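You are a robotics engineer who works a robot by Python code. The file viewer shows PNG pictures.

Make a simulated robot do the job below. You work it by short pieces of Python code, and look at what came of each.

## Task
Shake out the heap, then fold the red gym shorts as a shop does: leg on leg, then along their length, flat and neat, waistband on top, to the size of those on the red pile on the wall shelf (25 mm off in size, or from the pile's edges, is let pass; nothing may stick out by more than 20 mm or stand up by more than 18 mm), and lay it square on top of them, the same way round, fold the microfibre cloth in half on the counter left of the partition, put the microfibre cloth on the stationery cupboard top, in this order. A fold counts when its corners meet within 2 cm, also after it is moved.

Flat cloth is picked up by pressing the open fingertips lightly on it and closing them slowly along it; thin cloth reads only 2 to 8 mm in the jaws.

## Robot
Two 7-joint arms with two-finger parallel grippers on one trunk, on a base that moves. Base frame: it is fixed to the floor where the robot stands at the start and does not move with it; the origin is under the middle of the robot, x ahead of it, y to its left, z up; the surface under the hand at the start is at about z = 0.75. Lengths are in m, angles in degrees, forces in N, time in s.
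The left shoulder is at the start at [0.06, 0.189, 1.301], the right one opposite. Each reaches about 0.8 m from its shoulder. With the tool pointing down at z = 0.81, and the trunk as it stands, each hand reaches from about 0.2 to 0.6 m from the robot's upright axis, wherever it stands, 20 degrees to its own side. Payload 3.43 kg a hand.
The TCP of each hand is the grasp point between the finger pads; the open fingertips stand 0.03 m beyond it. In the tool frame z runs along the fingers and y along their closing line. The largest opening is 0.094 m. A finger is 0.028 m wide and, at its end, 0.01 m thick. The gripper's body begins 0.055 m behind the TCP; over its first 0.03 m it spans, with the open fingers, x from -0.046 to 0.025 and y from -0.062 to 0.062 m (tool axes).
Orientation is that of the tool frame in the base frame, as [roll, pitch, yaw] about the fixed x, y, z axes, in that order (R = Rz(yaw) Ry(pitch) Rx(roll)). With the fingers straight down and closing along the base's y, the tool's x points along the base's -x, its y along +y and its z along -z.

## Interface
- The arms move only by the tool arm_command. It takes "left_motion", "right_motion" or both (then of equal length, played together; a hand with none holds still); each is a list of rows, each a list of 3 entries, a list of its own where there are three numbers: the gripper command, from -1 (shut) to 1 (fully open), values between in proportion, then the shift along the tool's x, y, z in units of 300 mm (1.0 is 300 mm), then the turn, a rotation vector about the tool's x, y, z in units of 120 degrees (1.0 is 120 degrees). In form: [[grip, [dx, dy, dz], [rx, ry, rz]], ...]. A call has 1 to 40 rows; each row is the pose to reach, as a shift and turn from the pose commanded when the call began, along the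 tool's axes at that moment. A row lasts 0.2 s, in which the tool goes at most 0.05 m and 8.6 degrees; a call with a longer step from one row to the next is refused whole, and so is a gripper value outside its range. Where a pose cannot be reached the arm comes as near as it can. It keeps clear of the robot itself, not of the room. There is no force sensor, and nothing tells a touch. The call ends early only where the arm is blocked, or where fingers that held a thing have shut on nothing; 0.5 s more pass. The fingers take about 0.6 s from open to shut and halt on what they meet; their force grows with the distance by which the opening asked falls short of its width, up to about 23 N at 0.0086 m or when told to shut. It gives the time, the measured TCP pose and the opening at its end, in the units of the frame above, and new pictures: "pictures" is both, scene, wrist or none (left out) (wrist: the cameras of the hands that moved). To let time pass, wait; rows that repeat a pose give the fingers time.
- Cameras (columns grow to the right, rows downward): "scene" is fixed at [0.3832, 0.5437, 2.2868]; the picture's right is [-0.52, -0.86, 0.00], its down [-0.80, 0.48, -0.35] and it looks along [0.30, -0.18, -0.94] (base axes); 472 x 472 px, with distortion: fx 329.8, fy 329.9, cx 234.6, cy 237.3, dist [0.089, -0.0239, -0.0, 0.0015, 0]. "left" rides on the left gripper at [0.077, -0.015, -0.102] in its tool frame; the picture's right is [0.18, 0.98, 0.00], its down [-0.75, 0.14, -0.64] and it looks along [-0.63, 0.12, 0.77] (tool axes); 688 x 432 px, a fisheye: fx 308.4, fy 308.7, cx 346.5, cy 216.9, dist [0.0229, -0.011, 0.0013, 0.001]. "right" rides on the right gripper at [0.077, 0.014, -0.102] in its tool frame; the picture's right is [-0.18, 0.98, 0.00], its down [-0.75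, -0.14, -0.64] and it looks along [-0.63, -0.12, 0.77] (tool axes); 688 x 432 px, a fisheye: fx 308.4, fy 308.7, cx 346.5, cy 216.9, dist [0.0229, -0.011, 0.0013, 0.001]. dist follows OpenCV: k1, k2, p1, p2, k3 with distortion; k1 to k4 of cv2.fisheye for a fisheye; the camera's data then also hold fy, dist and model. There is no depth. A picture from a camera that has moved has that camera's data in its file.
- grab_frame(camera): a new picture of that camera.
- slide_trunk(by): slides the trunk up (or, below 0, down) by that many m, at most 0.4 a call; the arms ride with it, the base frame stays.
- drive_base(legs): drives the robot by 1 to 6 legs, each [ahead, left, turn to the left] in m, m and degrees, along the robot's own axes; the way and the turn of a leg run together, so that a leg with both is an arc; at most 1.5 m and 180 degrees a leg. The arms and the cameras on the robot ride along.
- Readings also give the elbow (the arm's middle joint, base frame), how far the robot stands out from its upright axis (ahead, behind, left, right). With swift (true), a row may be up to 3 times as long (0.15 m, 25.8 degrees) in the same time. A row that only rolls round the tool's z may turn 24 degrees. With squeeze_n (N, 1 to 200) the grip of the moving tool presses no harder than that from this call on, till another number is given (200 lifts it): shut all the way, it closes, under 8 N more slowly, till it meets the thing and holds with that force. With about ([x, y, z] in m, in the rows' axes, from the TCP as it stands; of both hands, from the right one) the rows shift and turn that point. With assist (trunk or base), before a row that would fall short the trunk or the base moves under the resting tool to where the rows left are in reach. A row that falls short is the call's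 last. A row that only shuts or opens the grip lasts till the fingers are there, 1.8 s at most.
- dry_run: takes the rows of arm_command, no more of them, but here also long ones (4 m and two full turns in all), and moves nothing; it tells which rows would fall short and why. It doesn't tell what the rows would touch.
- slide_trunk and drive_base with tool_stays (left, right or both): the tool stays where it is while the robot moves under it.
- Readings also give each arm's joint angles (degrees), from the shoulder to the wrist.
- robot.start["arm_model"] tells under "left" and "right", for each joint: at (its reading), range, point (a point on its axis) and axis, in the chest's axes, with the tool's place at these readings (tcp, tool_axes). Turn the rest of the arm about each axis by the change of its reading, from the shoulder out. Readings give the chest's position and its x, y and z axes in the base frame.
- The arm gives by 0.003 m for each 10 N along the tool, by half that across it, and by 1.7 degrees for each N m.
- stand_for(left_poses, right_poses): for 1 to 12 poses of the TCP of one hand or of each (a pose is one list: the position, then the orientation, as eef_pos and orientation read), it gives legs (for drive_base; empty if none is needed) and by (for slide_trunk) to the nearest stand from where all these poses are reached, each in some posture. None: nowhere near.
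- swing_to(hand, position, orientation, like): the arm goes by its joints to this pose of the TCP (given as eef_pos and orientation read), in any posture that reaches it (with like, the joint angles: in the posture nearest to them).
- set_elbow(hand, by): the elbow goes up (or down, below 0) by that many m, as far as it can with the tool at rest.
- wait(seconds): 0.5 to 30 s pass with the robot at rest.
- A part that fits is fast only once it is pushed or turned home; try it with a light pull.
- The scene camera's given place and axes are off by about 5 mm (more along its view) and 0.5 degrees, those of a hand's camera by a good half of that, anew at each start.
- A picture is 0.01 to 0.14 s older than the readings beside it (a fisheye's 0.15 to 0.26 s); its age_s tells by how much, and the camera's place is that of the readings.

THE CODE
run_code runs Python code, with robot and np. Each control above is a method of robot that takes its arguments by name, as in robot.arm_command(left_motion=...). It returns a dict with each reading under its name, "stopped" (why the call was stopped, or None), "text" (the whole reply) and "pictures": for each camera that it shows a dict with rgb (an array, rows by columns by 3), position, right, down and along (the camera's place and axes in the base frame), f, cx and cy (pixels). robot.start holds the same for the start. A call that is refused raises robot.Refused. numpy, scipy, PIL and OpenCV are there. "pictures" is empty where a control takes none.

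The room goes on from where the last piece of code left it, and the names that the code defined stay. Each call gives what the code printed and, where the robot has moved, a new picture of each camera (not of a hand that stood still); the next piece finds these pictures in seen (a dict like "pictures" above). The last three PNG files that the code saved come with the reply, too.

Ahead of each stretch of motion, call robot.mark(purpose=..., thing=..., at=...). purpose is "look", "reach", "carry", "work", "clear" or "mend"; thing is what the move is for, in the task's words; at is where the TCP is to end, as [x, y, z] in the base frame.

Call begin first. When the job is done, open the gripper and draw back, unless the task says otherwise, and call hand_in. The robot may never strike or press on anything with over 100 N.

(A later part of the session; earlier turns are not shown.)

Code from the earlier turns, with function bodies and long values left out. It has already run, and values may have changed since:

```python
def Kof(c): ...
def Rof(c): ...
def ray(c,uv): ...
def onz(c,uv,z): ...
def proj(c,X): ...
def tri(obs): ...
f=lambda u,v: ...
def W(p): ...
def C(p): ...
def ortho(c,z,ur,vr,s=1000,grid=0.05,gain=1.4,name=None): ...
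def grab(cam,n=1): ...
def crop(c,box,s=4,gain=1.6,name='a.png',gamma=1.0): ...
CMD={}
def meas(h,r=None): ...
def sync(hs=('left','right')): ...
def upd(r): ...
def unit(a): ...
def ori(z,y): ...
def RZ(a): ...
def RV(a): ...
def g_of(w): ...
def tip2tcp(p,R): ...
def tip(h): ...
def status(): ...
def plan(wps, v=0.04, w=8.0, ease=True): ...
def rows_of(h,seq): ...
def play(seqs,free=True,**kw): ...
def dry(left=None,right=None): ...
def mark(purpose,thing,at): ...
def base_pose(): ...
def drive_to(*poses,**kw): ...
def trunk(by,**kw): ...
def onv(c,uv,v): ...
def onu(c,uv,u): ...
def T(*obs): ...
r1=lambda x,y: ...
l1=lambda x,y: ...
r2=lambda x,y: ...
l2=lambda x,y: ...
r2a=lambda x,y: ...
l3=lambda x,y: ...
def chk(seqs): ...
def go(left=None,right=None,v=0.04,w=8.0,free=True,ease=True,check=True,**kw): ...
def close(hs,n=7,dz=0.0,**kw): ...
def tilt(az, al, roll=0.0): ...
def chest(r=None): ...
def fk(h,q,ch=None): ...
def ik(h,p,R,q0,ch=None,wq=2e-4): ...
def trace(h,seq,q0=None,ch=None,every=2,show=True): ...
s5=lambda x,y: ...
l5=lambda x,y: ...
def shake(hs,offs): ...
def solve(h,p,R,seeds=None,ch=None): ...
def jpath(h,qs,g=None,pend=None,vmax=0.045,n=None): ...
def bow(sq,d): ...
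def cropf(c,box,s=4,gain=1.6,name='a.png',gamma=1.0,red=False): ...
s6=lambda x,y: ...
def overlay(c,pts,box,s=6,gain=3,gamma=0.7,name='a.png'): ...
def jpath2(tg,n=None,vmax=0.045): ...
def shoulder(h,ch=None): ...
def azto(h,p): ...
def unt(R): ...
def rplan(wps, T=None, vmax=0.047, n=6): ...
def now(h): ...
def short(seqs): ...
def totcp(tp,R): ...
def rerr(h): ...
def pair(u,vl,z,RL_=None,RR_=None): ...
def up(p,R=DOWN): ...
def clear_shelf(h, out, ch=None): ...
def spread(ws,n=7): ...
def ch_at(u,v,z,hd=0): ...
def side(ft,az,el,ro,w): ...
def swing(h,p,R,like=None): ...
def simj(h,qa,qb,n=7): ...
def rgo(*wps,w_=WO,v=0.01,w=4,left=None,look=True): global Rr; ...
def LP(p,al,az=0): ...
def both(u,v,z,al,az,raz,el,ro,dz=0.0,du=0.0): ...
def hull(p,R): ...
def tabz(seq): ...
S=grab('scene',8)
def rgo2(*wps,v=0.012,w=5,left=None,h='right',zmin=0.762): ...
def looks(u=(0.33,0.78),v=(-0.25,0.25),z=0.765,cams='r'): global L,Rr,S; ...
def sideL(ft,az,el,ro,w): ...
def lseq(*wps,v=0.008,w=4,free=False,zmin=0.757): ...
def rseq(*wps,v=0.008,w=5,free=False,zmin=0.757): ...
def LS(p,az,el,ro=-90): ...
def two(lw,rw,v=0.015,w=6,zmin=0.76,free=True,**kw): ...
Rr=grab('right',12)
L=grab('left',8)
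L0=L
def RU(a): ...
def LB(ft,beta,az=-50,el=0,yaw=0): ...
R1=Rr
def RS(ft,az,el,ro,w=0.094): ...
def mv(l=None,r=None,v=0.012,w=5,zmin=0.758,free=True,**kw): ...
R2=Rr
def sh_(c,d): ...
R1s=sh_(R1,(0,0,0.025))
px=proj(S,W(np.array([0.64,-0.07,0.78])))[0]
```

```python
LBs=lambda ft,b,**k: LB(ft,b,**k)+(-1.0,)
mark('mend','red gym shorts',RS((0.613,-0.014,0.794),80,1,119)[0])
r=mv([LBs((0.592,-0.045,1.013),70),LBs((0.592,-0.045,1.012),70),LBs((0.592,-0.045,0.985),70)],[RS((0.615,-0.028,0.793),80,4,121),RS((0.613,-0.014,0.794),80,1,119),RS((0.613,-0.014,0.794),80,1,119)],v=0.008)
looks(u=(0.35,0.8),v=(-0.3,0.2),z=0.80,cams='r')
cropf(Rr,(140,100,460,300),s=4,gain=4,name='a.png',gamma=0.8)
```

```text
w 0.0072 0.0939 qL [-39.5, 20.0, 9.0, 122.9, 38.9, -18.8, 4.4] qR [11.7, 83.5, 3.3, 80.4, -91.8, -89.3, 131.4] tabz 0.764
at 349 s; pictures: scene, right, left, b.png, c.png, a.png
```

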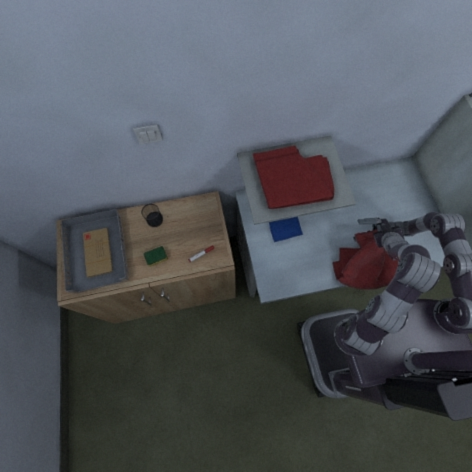

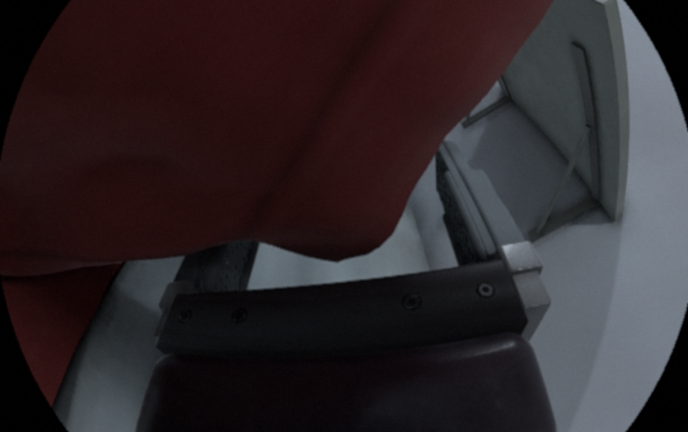

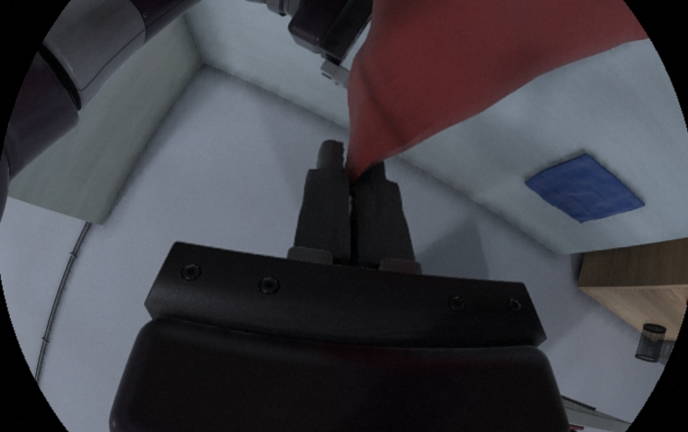

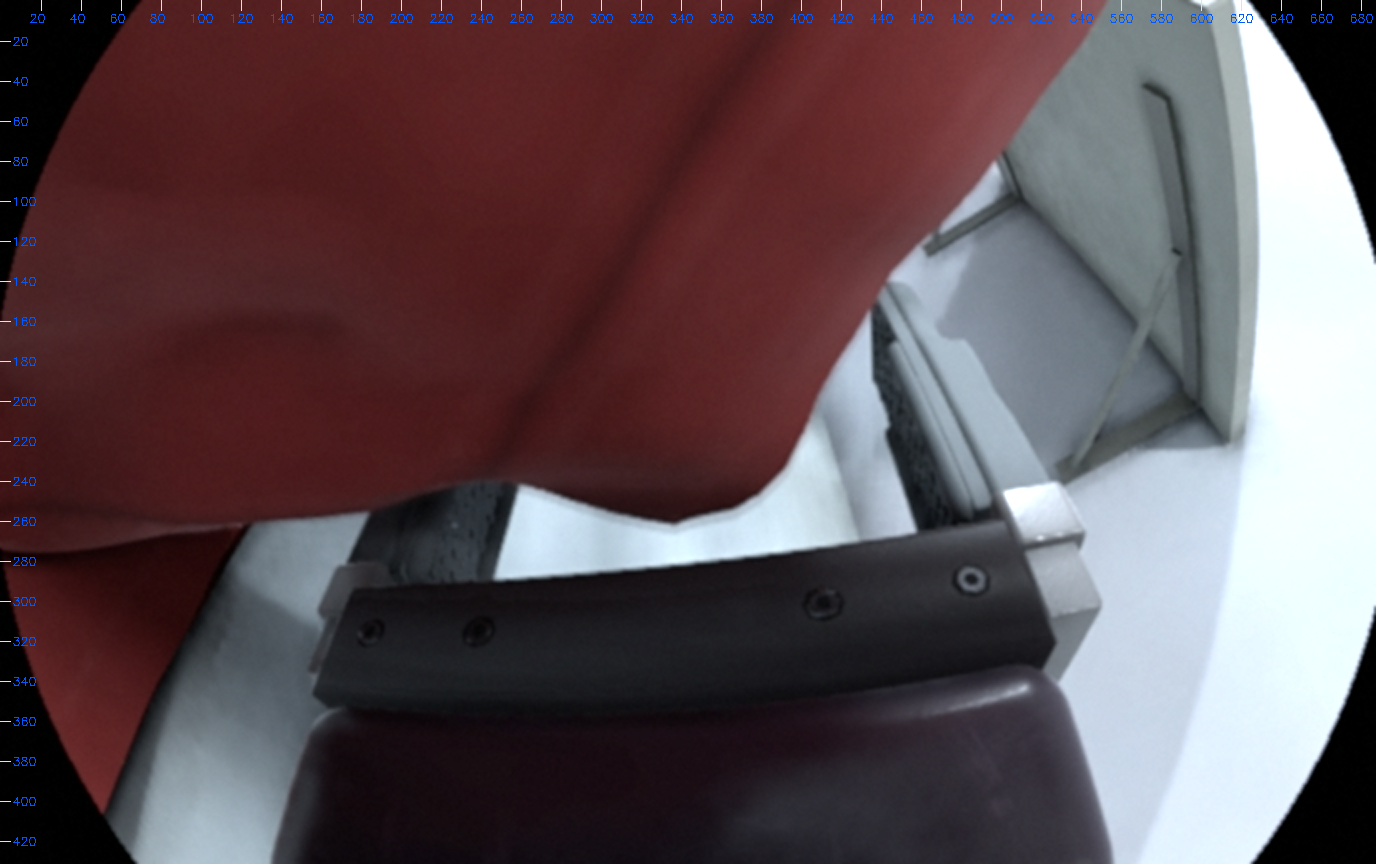

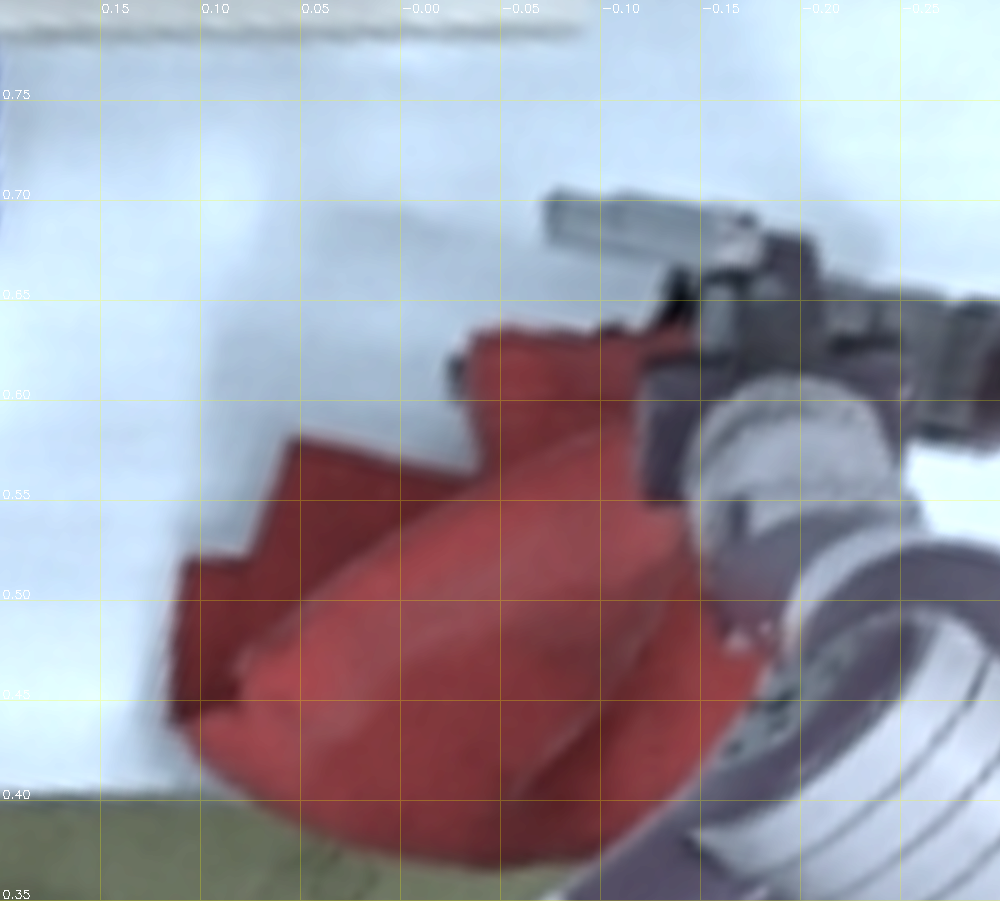

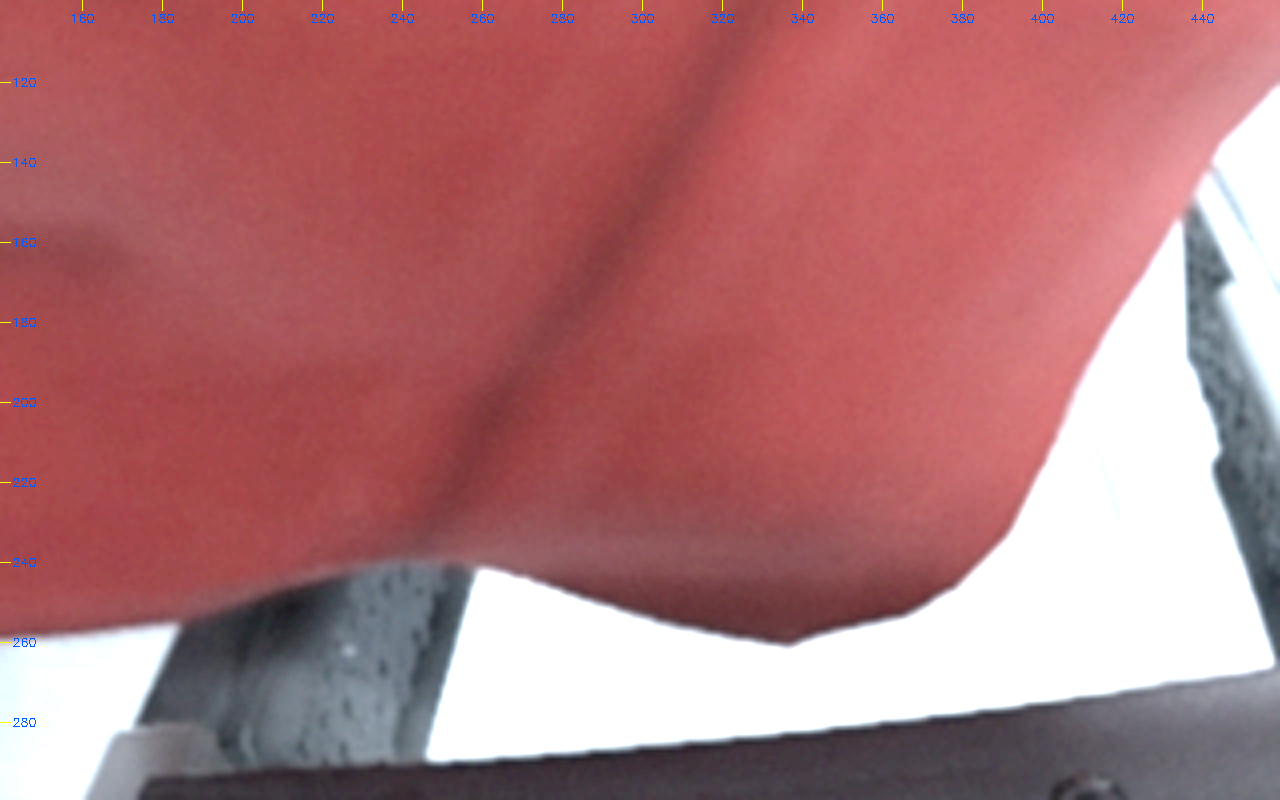

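```python
L=grab('left',10); cropf(L,(300,100,420,220),s=8,gain=3,name='a.png',gamma=0.8)
S=grab('scene',24); cropf(S,(340,210,390,260),s=20,gain=2.2,name='b.png')
R3=Rr
R2s=sh_(R2,(0,0,-0.02))
for n,a,b in [('outer corner',(376,166),(337,261)),('outer bulge',(430,150),(392,233)),('outer stitch',(293,143),(245,235))]:
    X,e=T((R2s,a),(R3,b)); print(n,X.round(3),np.round(e,4))
p,R=CMD['right']
for d in (0,0.01,0.02,0.03,0.04,0.05):
    q=p+R@[0,-0.047,0.03-d]; print(d,q.round(3),proj(S,W(q)).round(1),proj(Rr,W(q)).round(0))
```

```text
outer corner [ 0.595 -0.104  0.862] [0.0007 0.0007]
outer bulge [ 0.606 -0.095  0.869] [0.0008 0.0008]
outer stitch [ 0.581 -0.102  0.854] [0.0018 0.0018]
0 [ 0.616 -0.015  0.797] [[350.9 238.3]] [[258. 184.]]
0.01 [ 0.614 -0.025  0.797] [[353.1 238.2]] [[254. 195.]]
0.02 [ 0.613 -0.034  0.798] [[355.2 238.1]] [[249. 208.]]
0.03 [ 0.611 -0.044  0.798] [[357.4 238. ]] [[244. 221.]]
0.04 [ 0.609 -0.054  0.798] [[359.5 238. ]] [[238. 237.]]
0.05 [ 0.608 -0.064  0.798] [[361.7 237.9]] [[232. 254.]]
at 349 s; pictures: a.png, b.png
```

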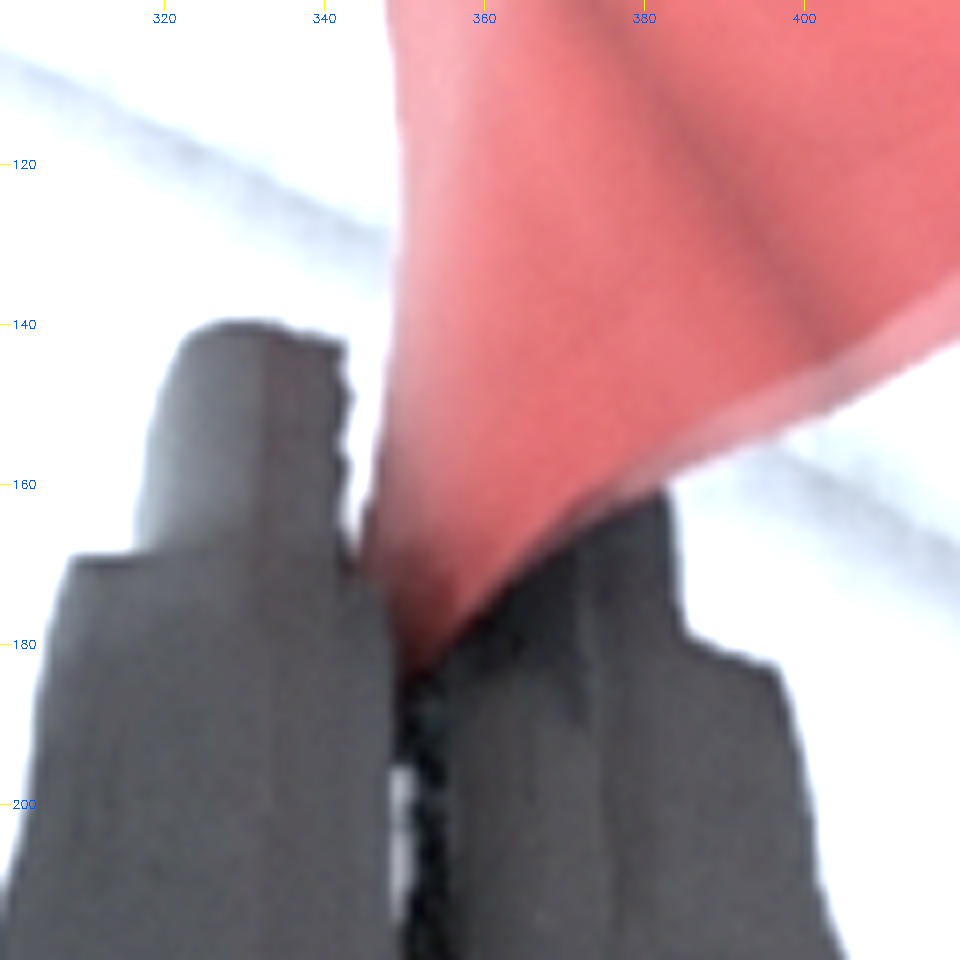

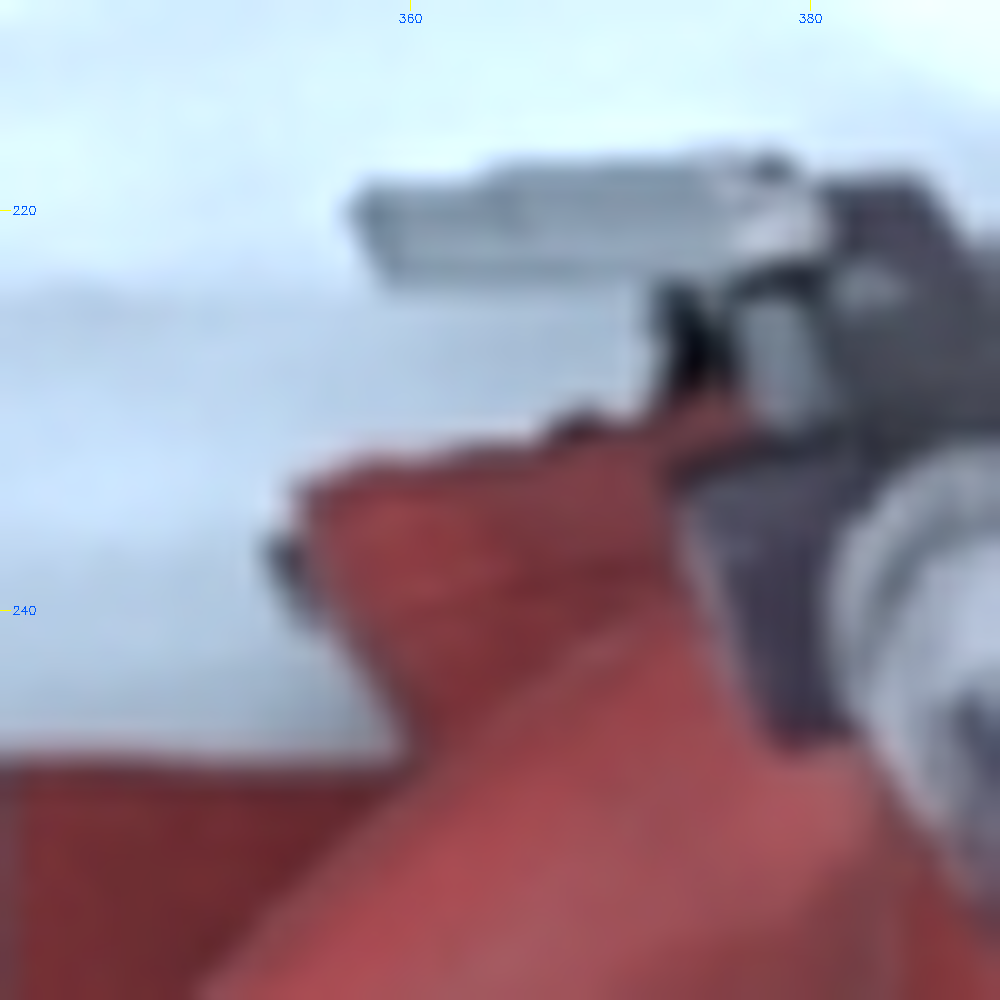

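```python
st=robot.start['arm_model']; print([ (j.get('range')) for j in st['right']['joints']] if 'joints' in st['right'] else st['right'].keys())
def RD(pt,d,az,el,ro,w=0.094):
    # lower pad point at depth d from the fingertip placed at pt
    R=tilt(az,90-el,ro); return np.array(pt,float)+R[:,1]*(w/2)+(d-0.03)*R[:,2],R,(g_of(w) if w>0.009 else -1.0)
for az in (80,65):
  for el,z in ((-15,0.81),(-25,0.83),(-35,0.85),(-45,0.875)):
    for ro in (95,):
        p,R,g=RD((0.612,-0.052,z),0.055,az,el,ro)
        s=plan({'right':[(p,R,g)]},v=0.02,w=8); tr=trace('right',s['right'],show=False); q,ep,er=tr[-1]
        pts,_=fk('right',q,None)
        print(az,el,'short',len(short(s)),'low %.3f'%hull(p,R)[:,2].min(),'wr',(p-0.205*R[:,2]).round(3),'elb',pts[3].round(2),'q',q.round(0),'%.3f %.1f'%(ep,er),'cam',(p+R@[0.077,0.014,-0.102]).round(3),'lo',(p+R@[0,-0.047,0.03]).round(3),'up',(p+R@[0,0.047,0.03]).round(3))
```

```text
dict_keys(['at', 'range', 'point', 'axis', 'slides', 'tcp', 'tool_axes'])
80 -15 short 0 low 0.776 wr [ 0.584 -0.236  0.809] elb [ 0.5  -0.22  1.07] q [  10.   88.    6.   77.  -87. -105.  105.] 0.000 0.0 cam [ 0.526 -0.13   0.855] lo [0.621 0.    0.824] up [ 0.625 -0.025  0.915]
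80 -25 short 0 low 0.787 wr [ 0.584 -0.233  0.796] elb [ 0.46 -0.21  1.04] q [  10.   74.   50.   35.  -80. -113.  118.] 0.000 0.0 cam [ 0.525 -0.136  0.859] lo [ 0.621 -0.003  0.853] up [ 0.622 -0.043  0.938]
80 -35 short 1 low 0.800 wr [ 0.586 -0.224  0.785] elb [ 0.41 -0.2   1.01] q [   9.   71.   73.    4.  -69. -113.  132.] 0.007 5.4 cam [ 0.524 -0.14   0.861] lo [ 0.62  -0.008  0.882] up [ 0.619 -0.062  0.958]
80 -45 short 1 low 0.816 wr [ 0.588 -0.211  0.781] elb [ 0.4  -0.19  1.03] q [   8.   64.   80.    4.  -62. -113.  135.] 0.017 12.9 cam [ 0.524 -0.14   0.868] lo [ 0.619 -0.014  0.914] up [ 0.615 -0.08   0.98 ]
65 -15 short 0 low 0.776 wr [ 0.537 -0.222  0.809] elb [ 0.5  -0.22  1.08] q [   9.   84.   11.   86.  -74. -105.   95.] 0.000 0.0 cam [ 0.508 -0.105  0.855] lo [ 0.634 -0.004  0.824] up [ 0.632 -0.029  0.915]
65 -25 short 0 low 0.787 wr [ 0.538 -0.22   0.796] elb [ 0.47 -0.21  1.06] q [   9.   72.   41.   60.  -71. -113.  102.] 0.000 0.0 cam [ 0.506 -0.111  0.859] lo [ 0.633 -0.007  0.853] up [ 0.624 -0.046  0.938]
65 -35 short 0 low 0.800 wr [ 0.542 -0.212  0.785] elb [ 0.39 -0.19  1.01] q [   8.   68.   81.    4.  -59. -113.  123.] 0.001 0.7 cam [ 0.504 -0.114  0.861] lo [ 0.631 -0.011  0.882] up [ 0.616 -0.063  0.958]
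65 -45 short 1 low 0.816 wr [ 0.548 -0.199  0.781] elb [ 0.38 -0.19  1.03] q [   6.   61.   88.    4.  -53. -113.  125.] 0.012 8.6 cam [ 0.504 -0.114  0.868] lo [ 0.628 -0.017  0.914] up [ 0.608 -0.08   0.98 ]
at 349 s; pictures: scene
```

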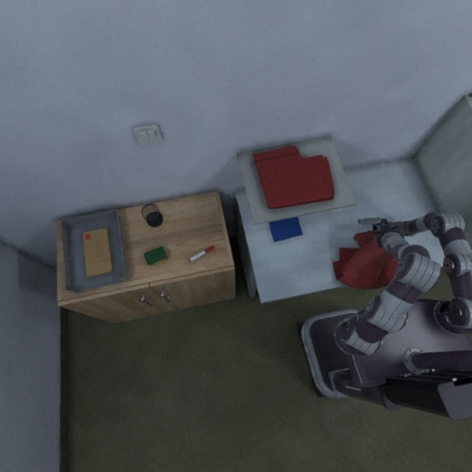

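```python
tg=RD((0.610,-0.048,0.826),0.055,80,-20,110)
mark('mend','red gym shorts',tg[0])
cur=(CMD['right'][0],CMD['right'][1],1.0)
r=mv([LBs((0.592,-0.045,1.035),65),LBs((0.592,-0.045,1.042),60),LBs((0.592,-0.045,1.042),60)],[cur,RD((0.610,-0.048,0.806),0.055,80,-5,117),tg],v=0.015,w=6)
looks(u=(0.35,0.8),v=(-0.3,0.2),z=0.83,cams='r')
L=grab('left',6); cropf(L,(300,100,420,220),s=6,gain=3,name='a.png',gamma=0.8)
```

```text
w 0.0072 0.0939 qL [-35.2, 7.1, 15.3, 120.6, 15.6, -11.8, 29.3] qR [9.5, 89.3, 4.2, 74.9, -84.7, -109.4, 122.2] tabz 0.763
at 351 s; pictures: scene, right, left, b.png, c.png, a.png
```

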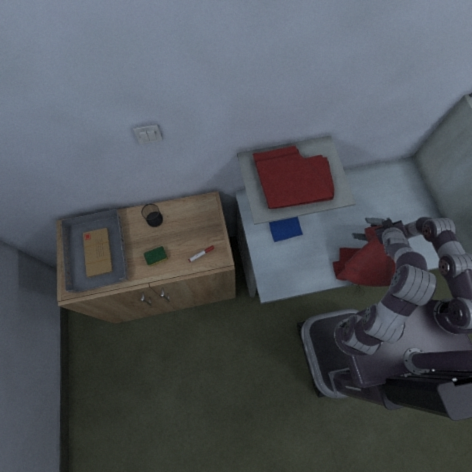

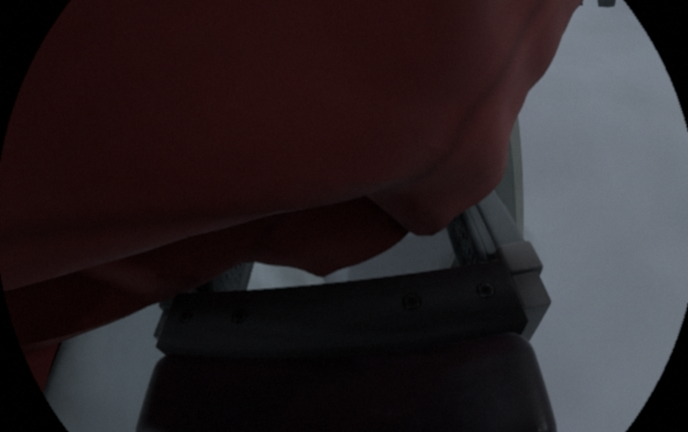

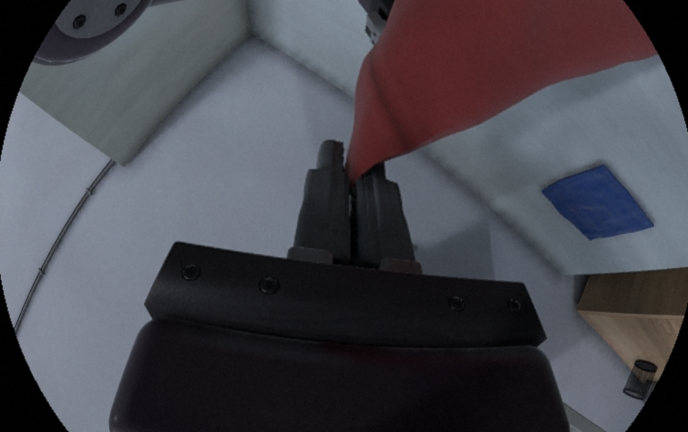

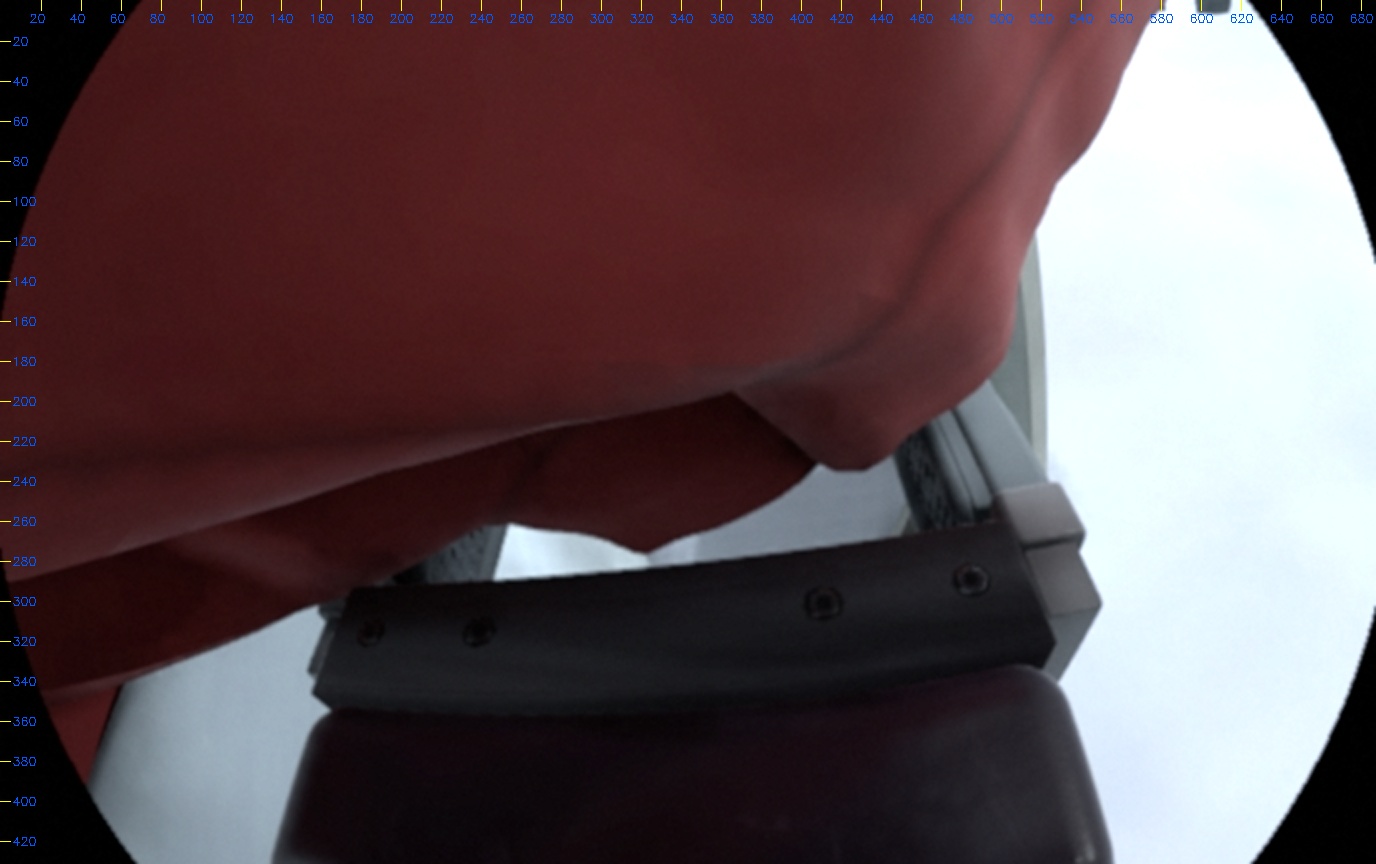

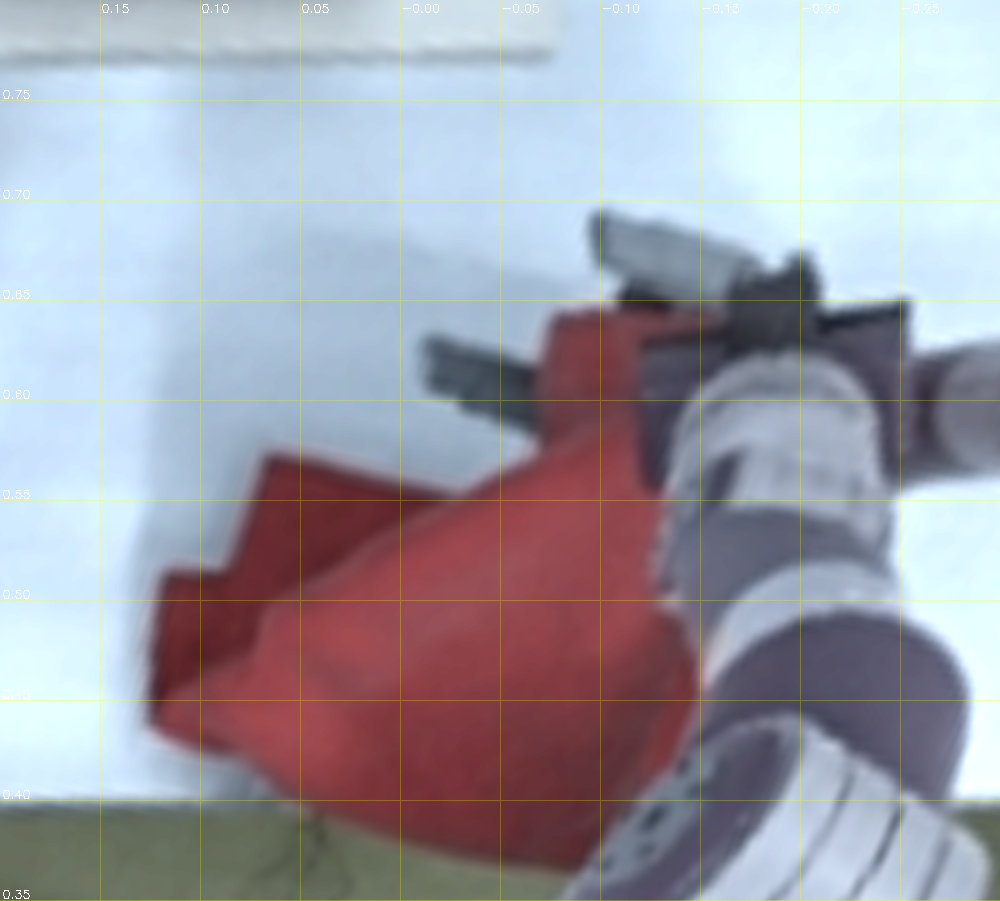

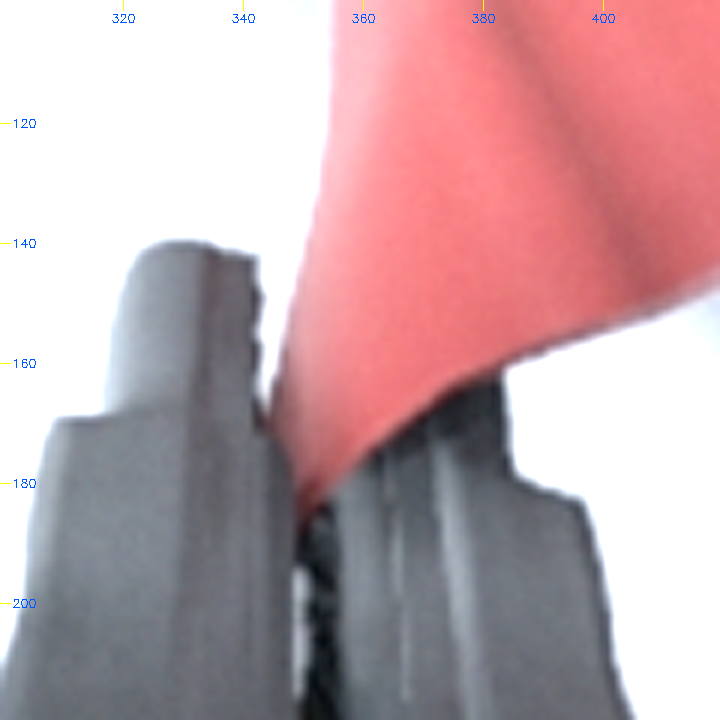

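```python
R4=Rr
tg=RD((0.616,-0.050,0.826),0.055,80,-20,110)
mark('mend','red gym shorts',LB((0.592,-0.015,0.985),72)[0])
r=mv([LBs((0.592,-0.043,1.025),63),LBs((0.592,-0.028,1.003),68),LBs((0.592,-0.015,0.985),72)],[tg,tg,tg],v=0.010,w=5)
looks(u=(0.35,0.8),v=(-0.3,0.2),z=0.83,cams='r')
cropf(Rr,(140,100,500,320),s=4,gain=4.5,name='a.png',gamma=0.8)
```

```text
w 0.0072 0.0939 qL [-35.9, 15.8, 12.8, 124.1, 34.8, -18.3, 4.5] qR [9.6, 90.4, 3.4, 72.9, -84.6, -109.4, 124.2] tabz 0.777
at 353 s; pictures: scene, right, left, b.png, c.png, a.png
```

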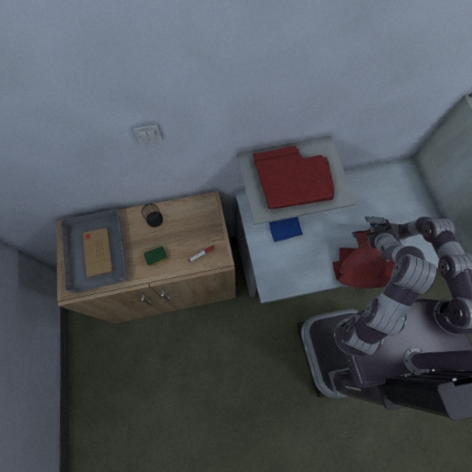

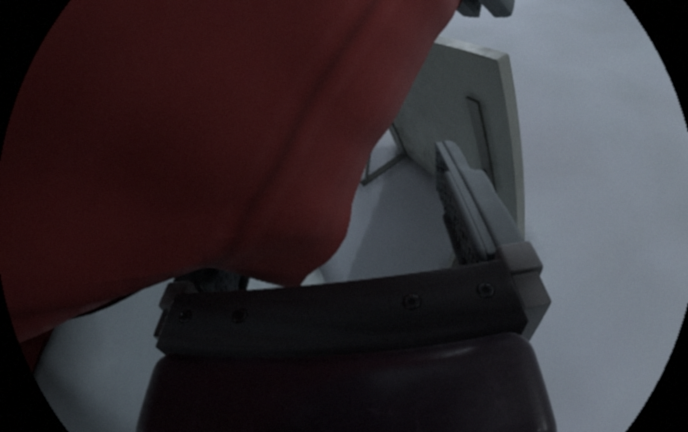

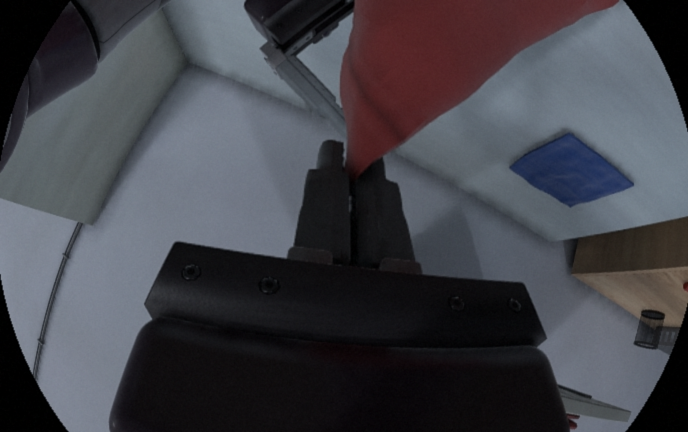

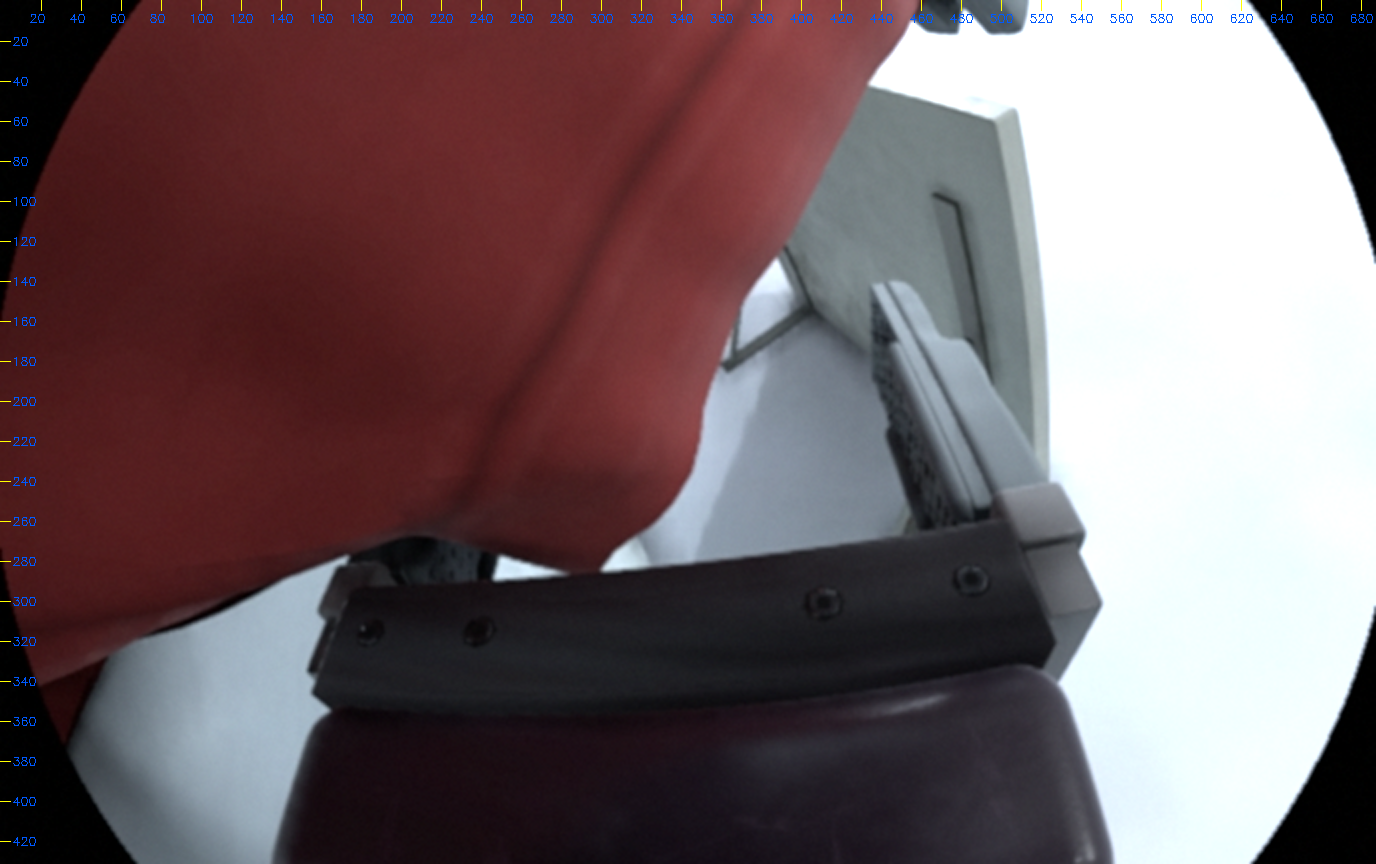

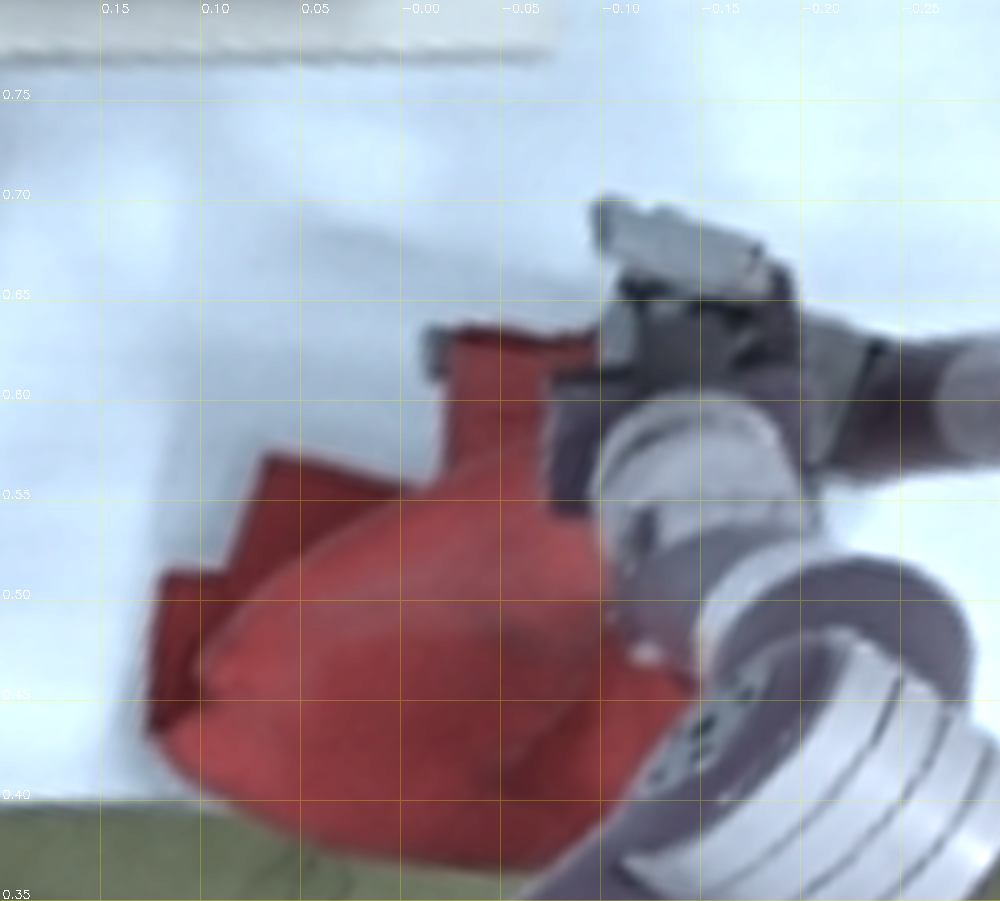

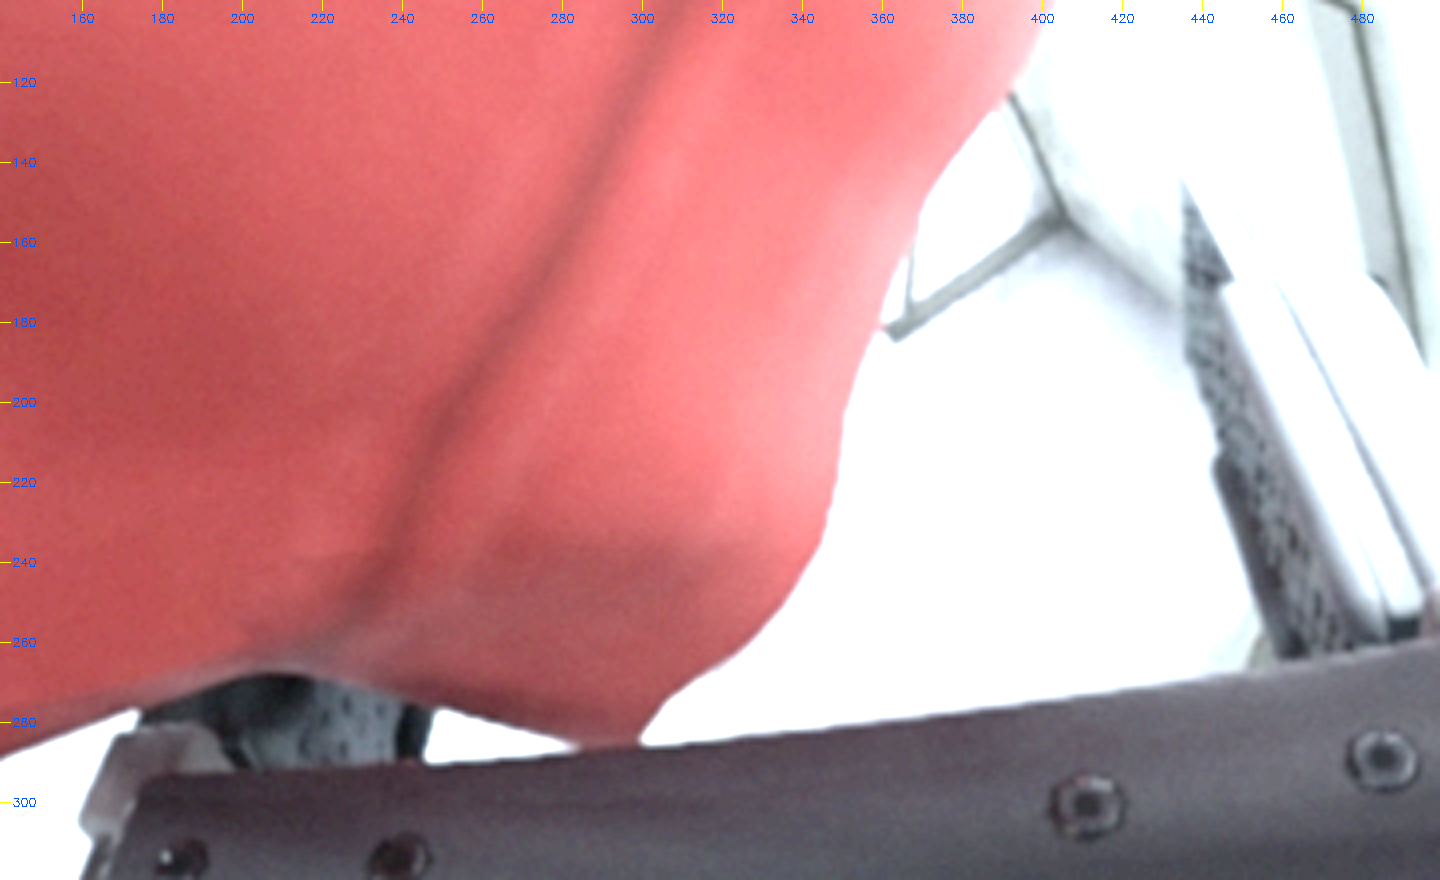

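```python
R5=Rr
tg=RD((0.616,-0.050,0.826),0.055,78,-20,100)
mark('mend','red gym shorts',LB((0.598,0.055,0.932),50)[0])
r=mv([LBs((0.595,0.022,0.962),62),LBs((0.598,0.055,0.932),50)],[RD((0.616,-0.050,0.826),0.055,80,-20,108),tg],v=0.012,w=5)
looks(u=(0.35,0.8),v=(-0.3,0.2),z=0.83,cams='r')
cropf(Rr,(100,100,460,320),s=4,gain=4,name='a.png',gamma=0.8)
```

```text
w 0.0065 0.0939 qL [-10.6, 19.5, 28.4, 125.7, -29.6, -48.4, 56.3] qR [9.8, 88.4, 5.7, 75.8, -83.9, -109.2, 110.8] tabz 0.777
at 355 s; pictures: scene, right, left, b.png, c.png, a.png
```

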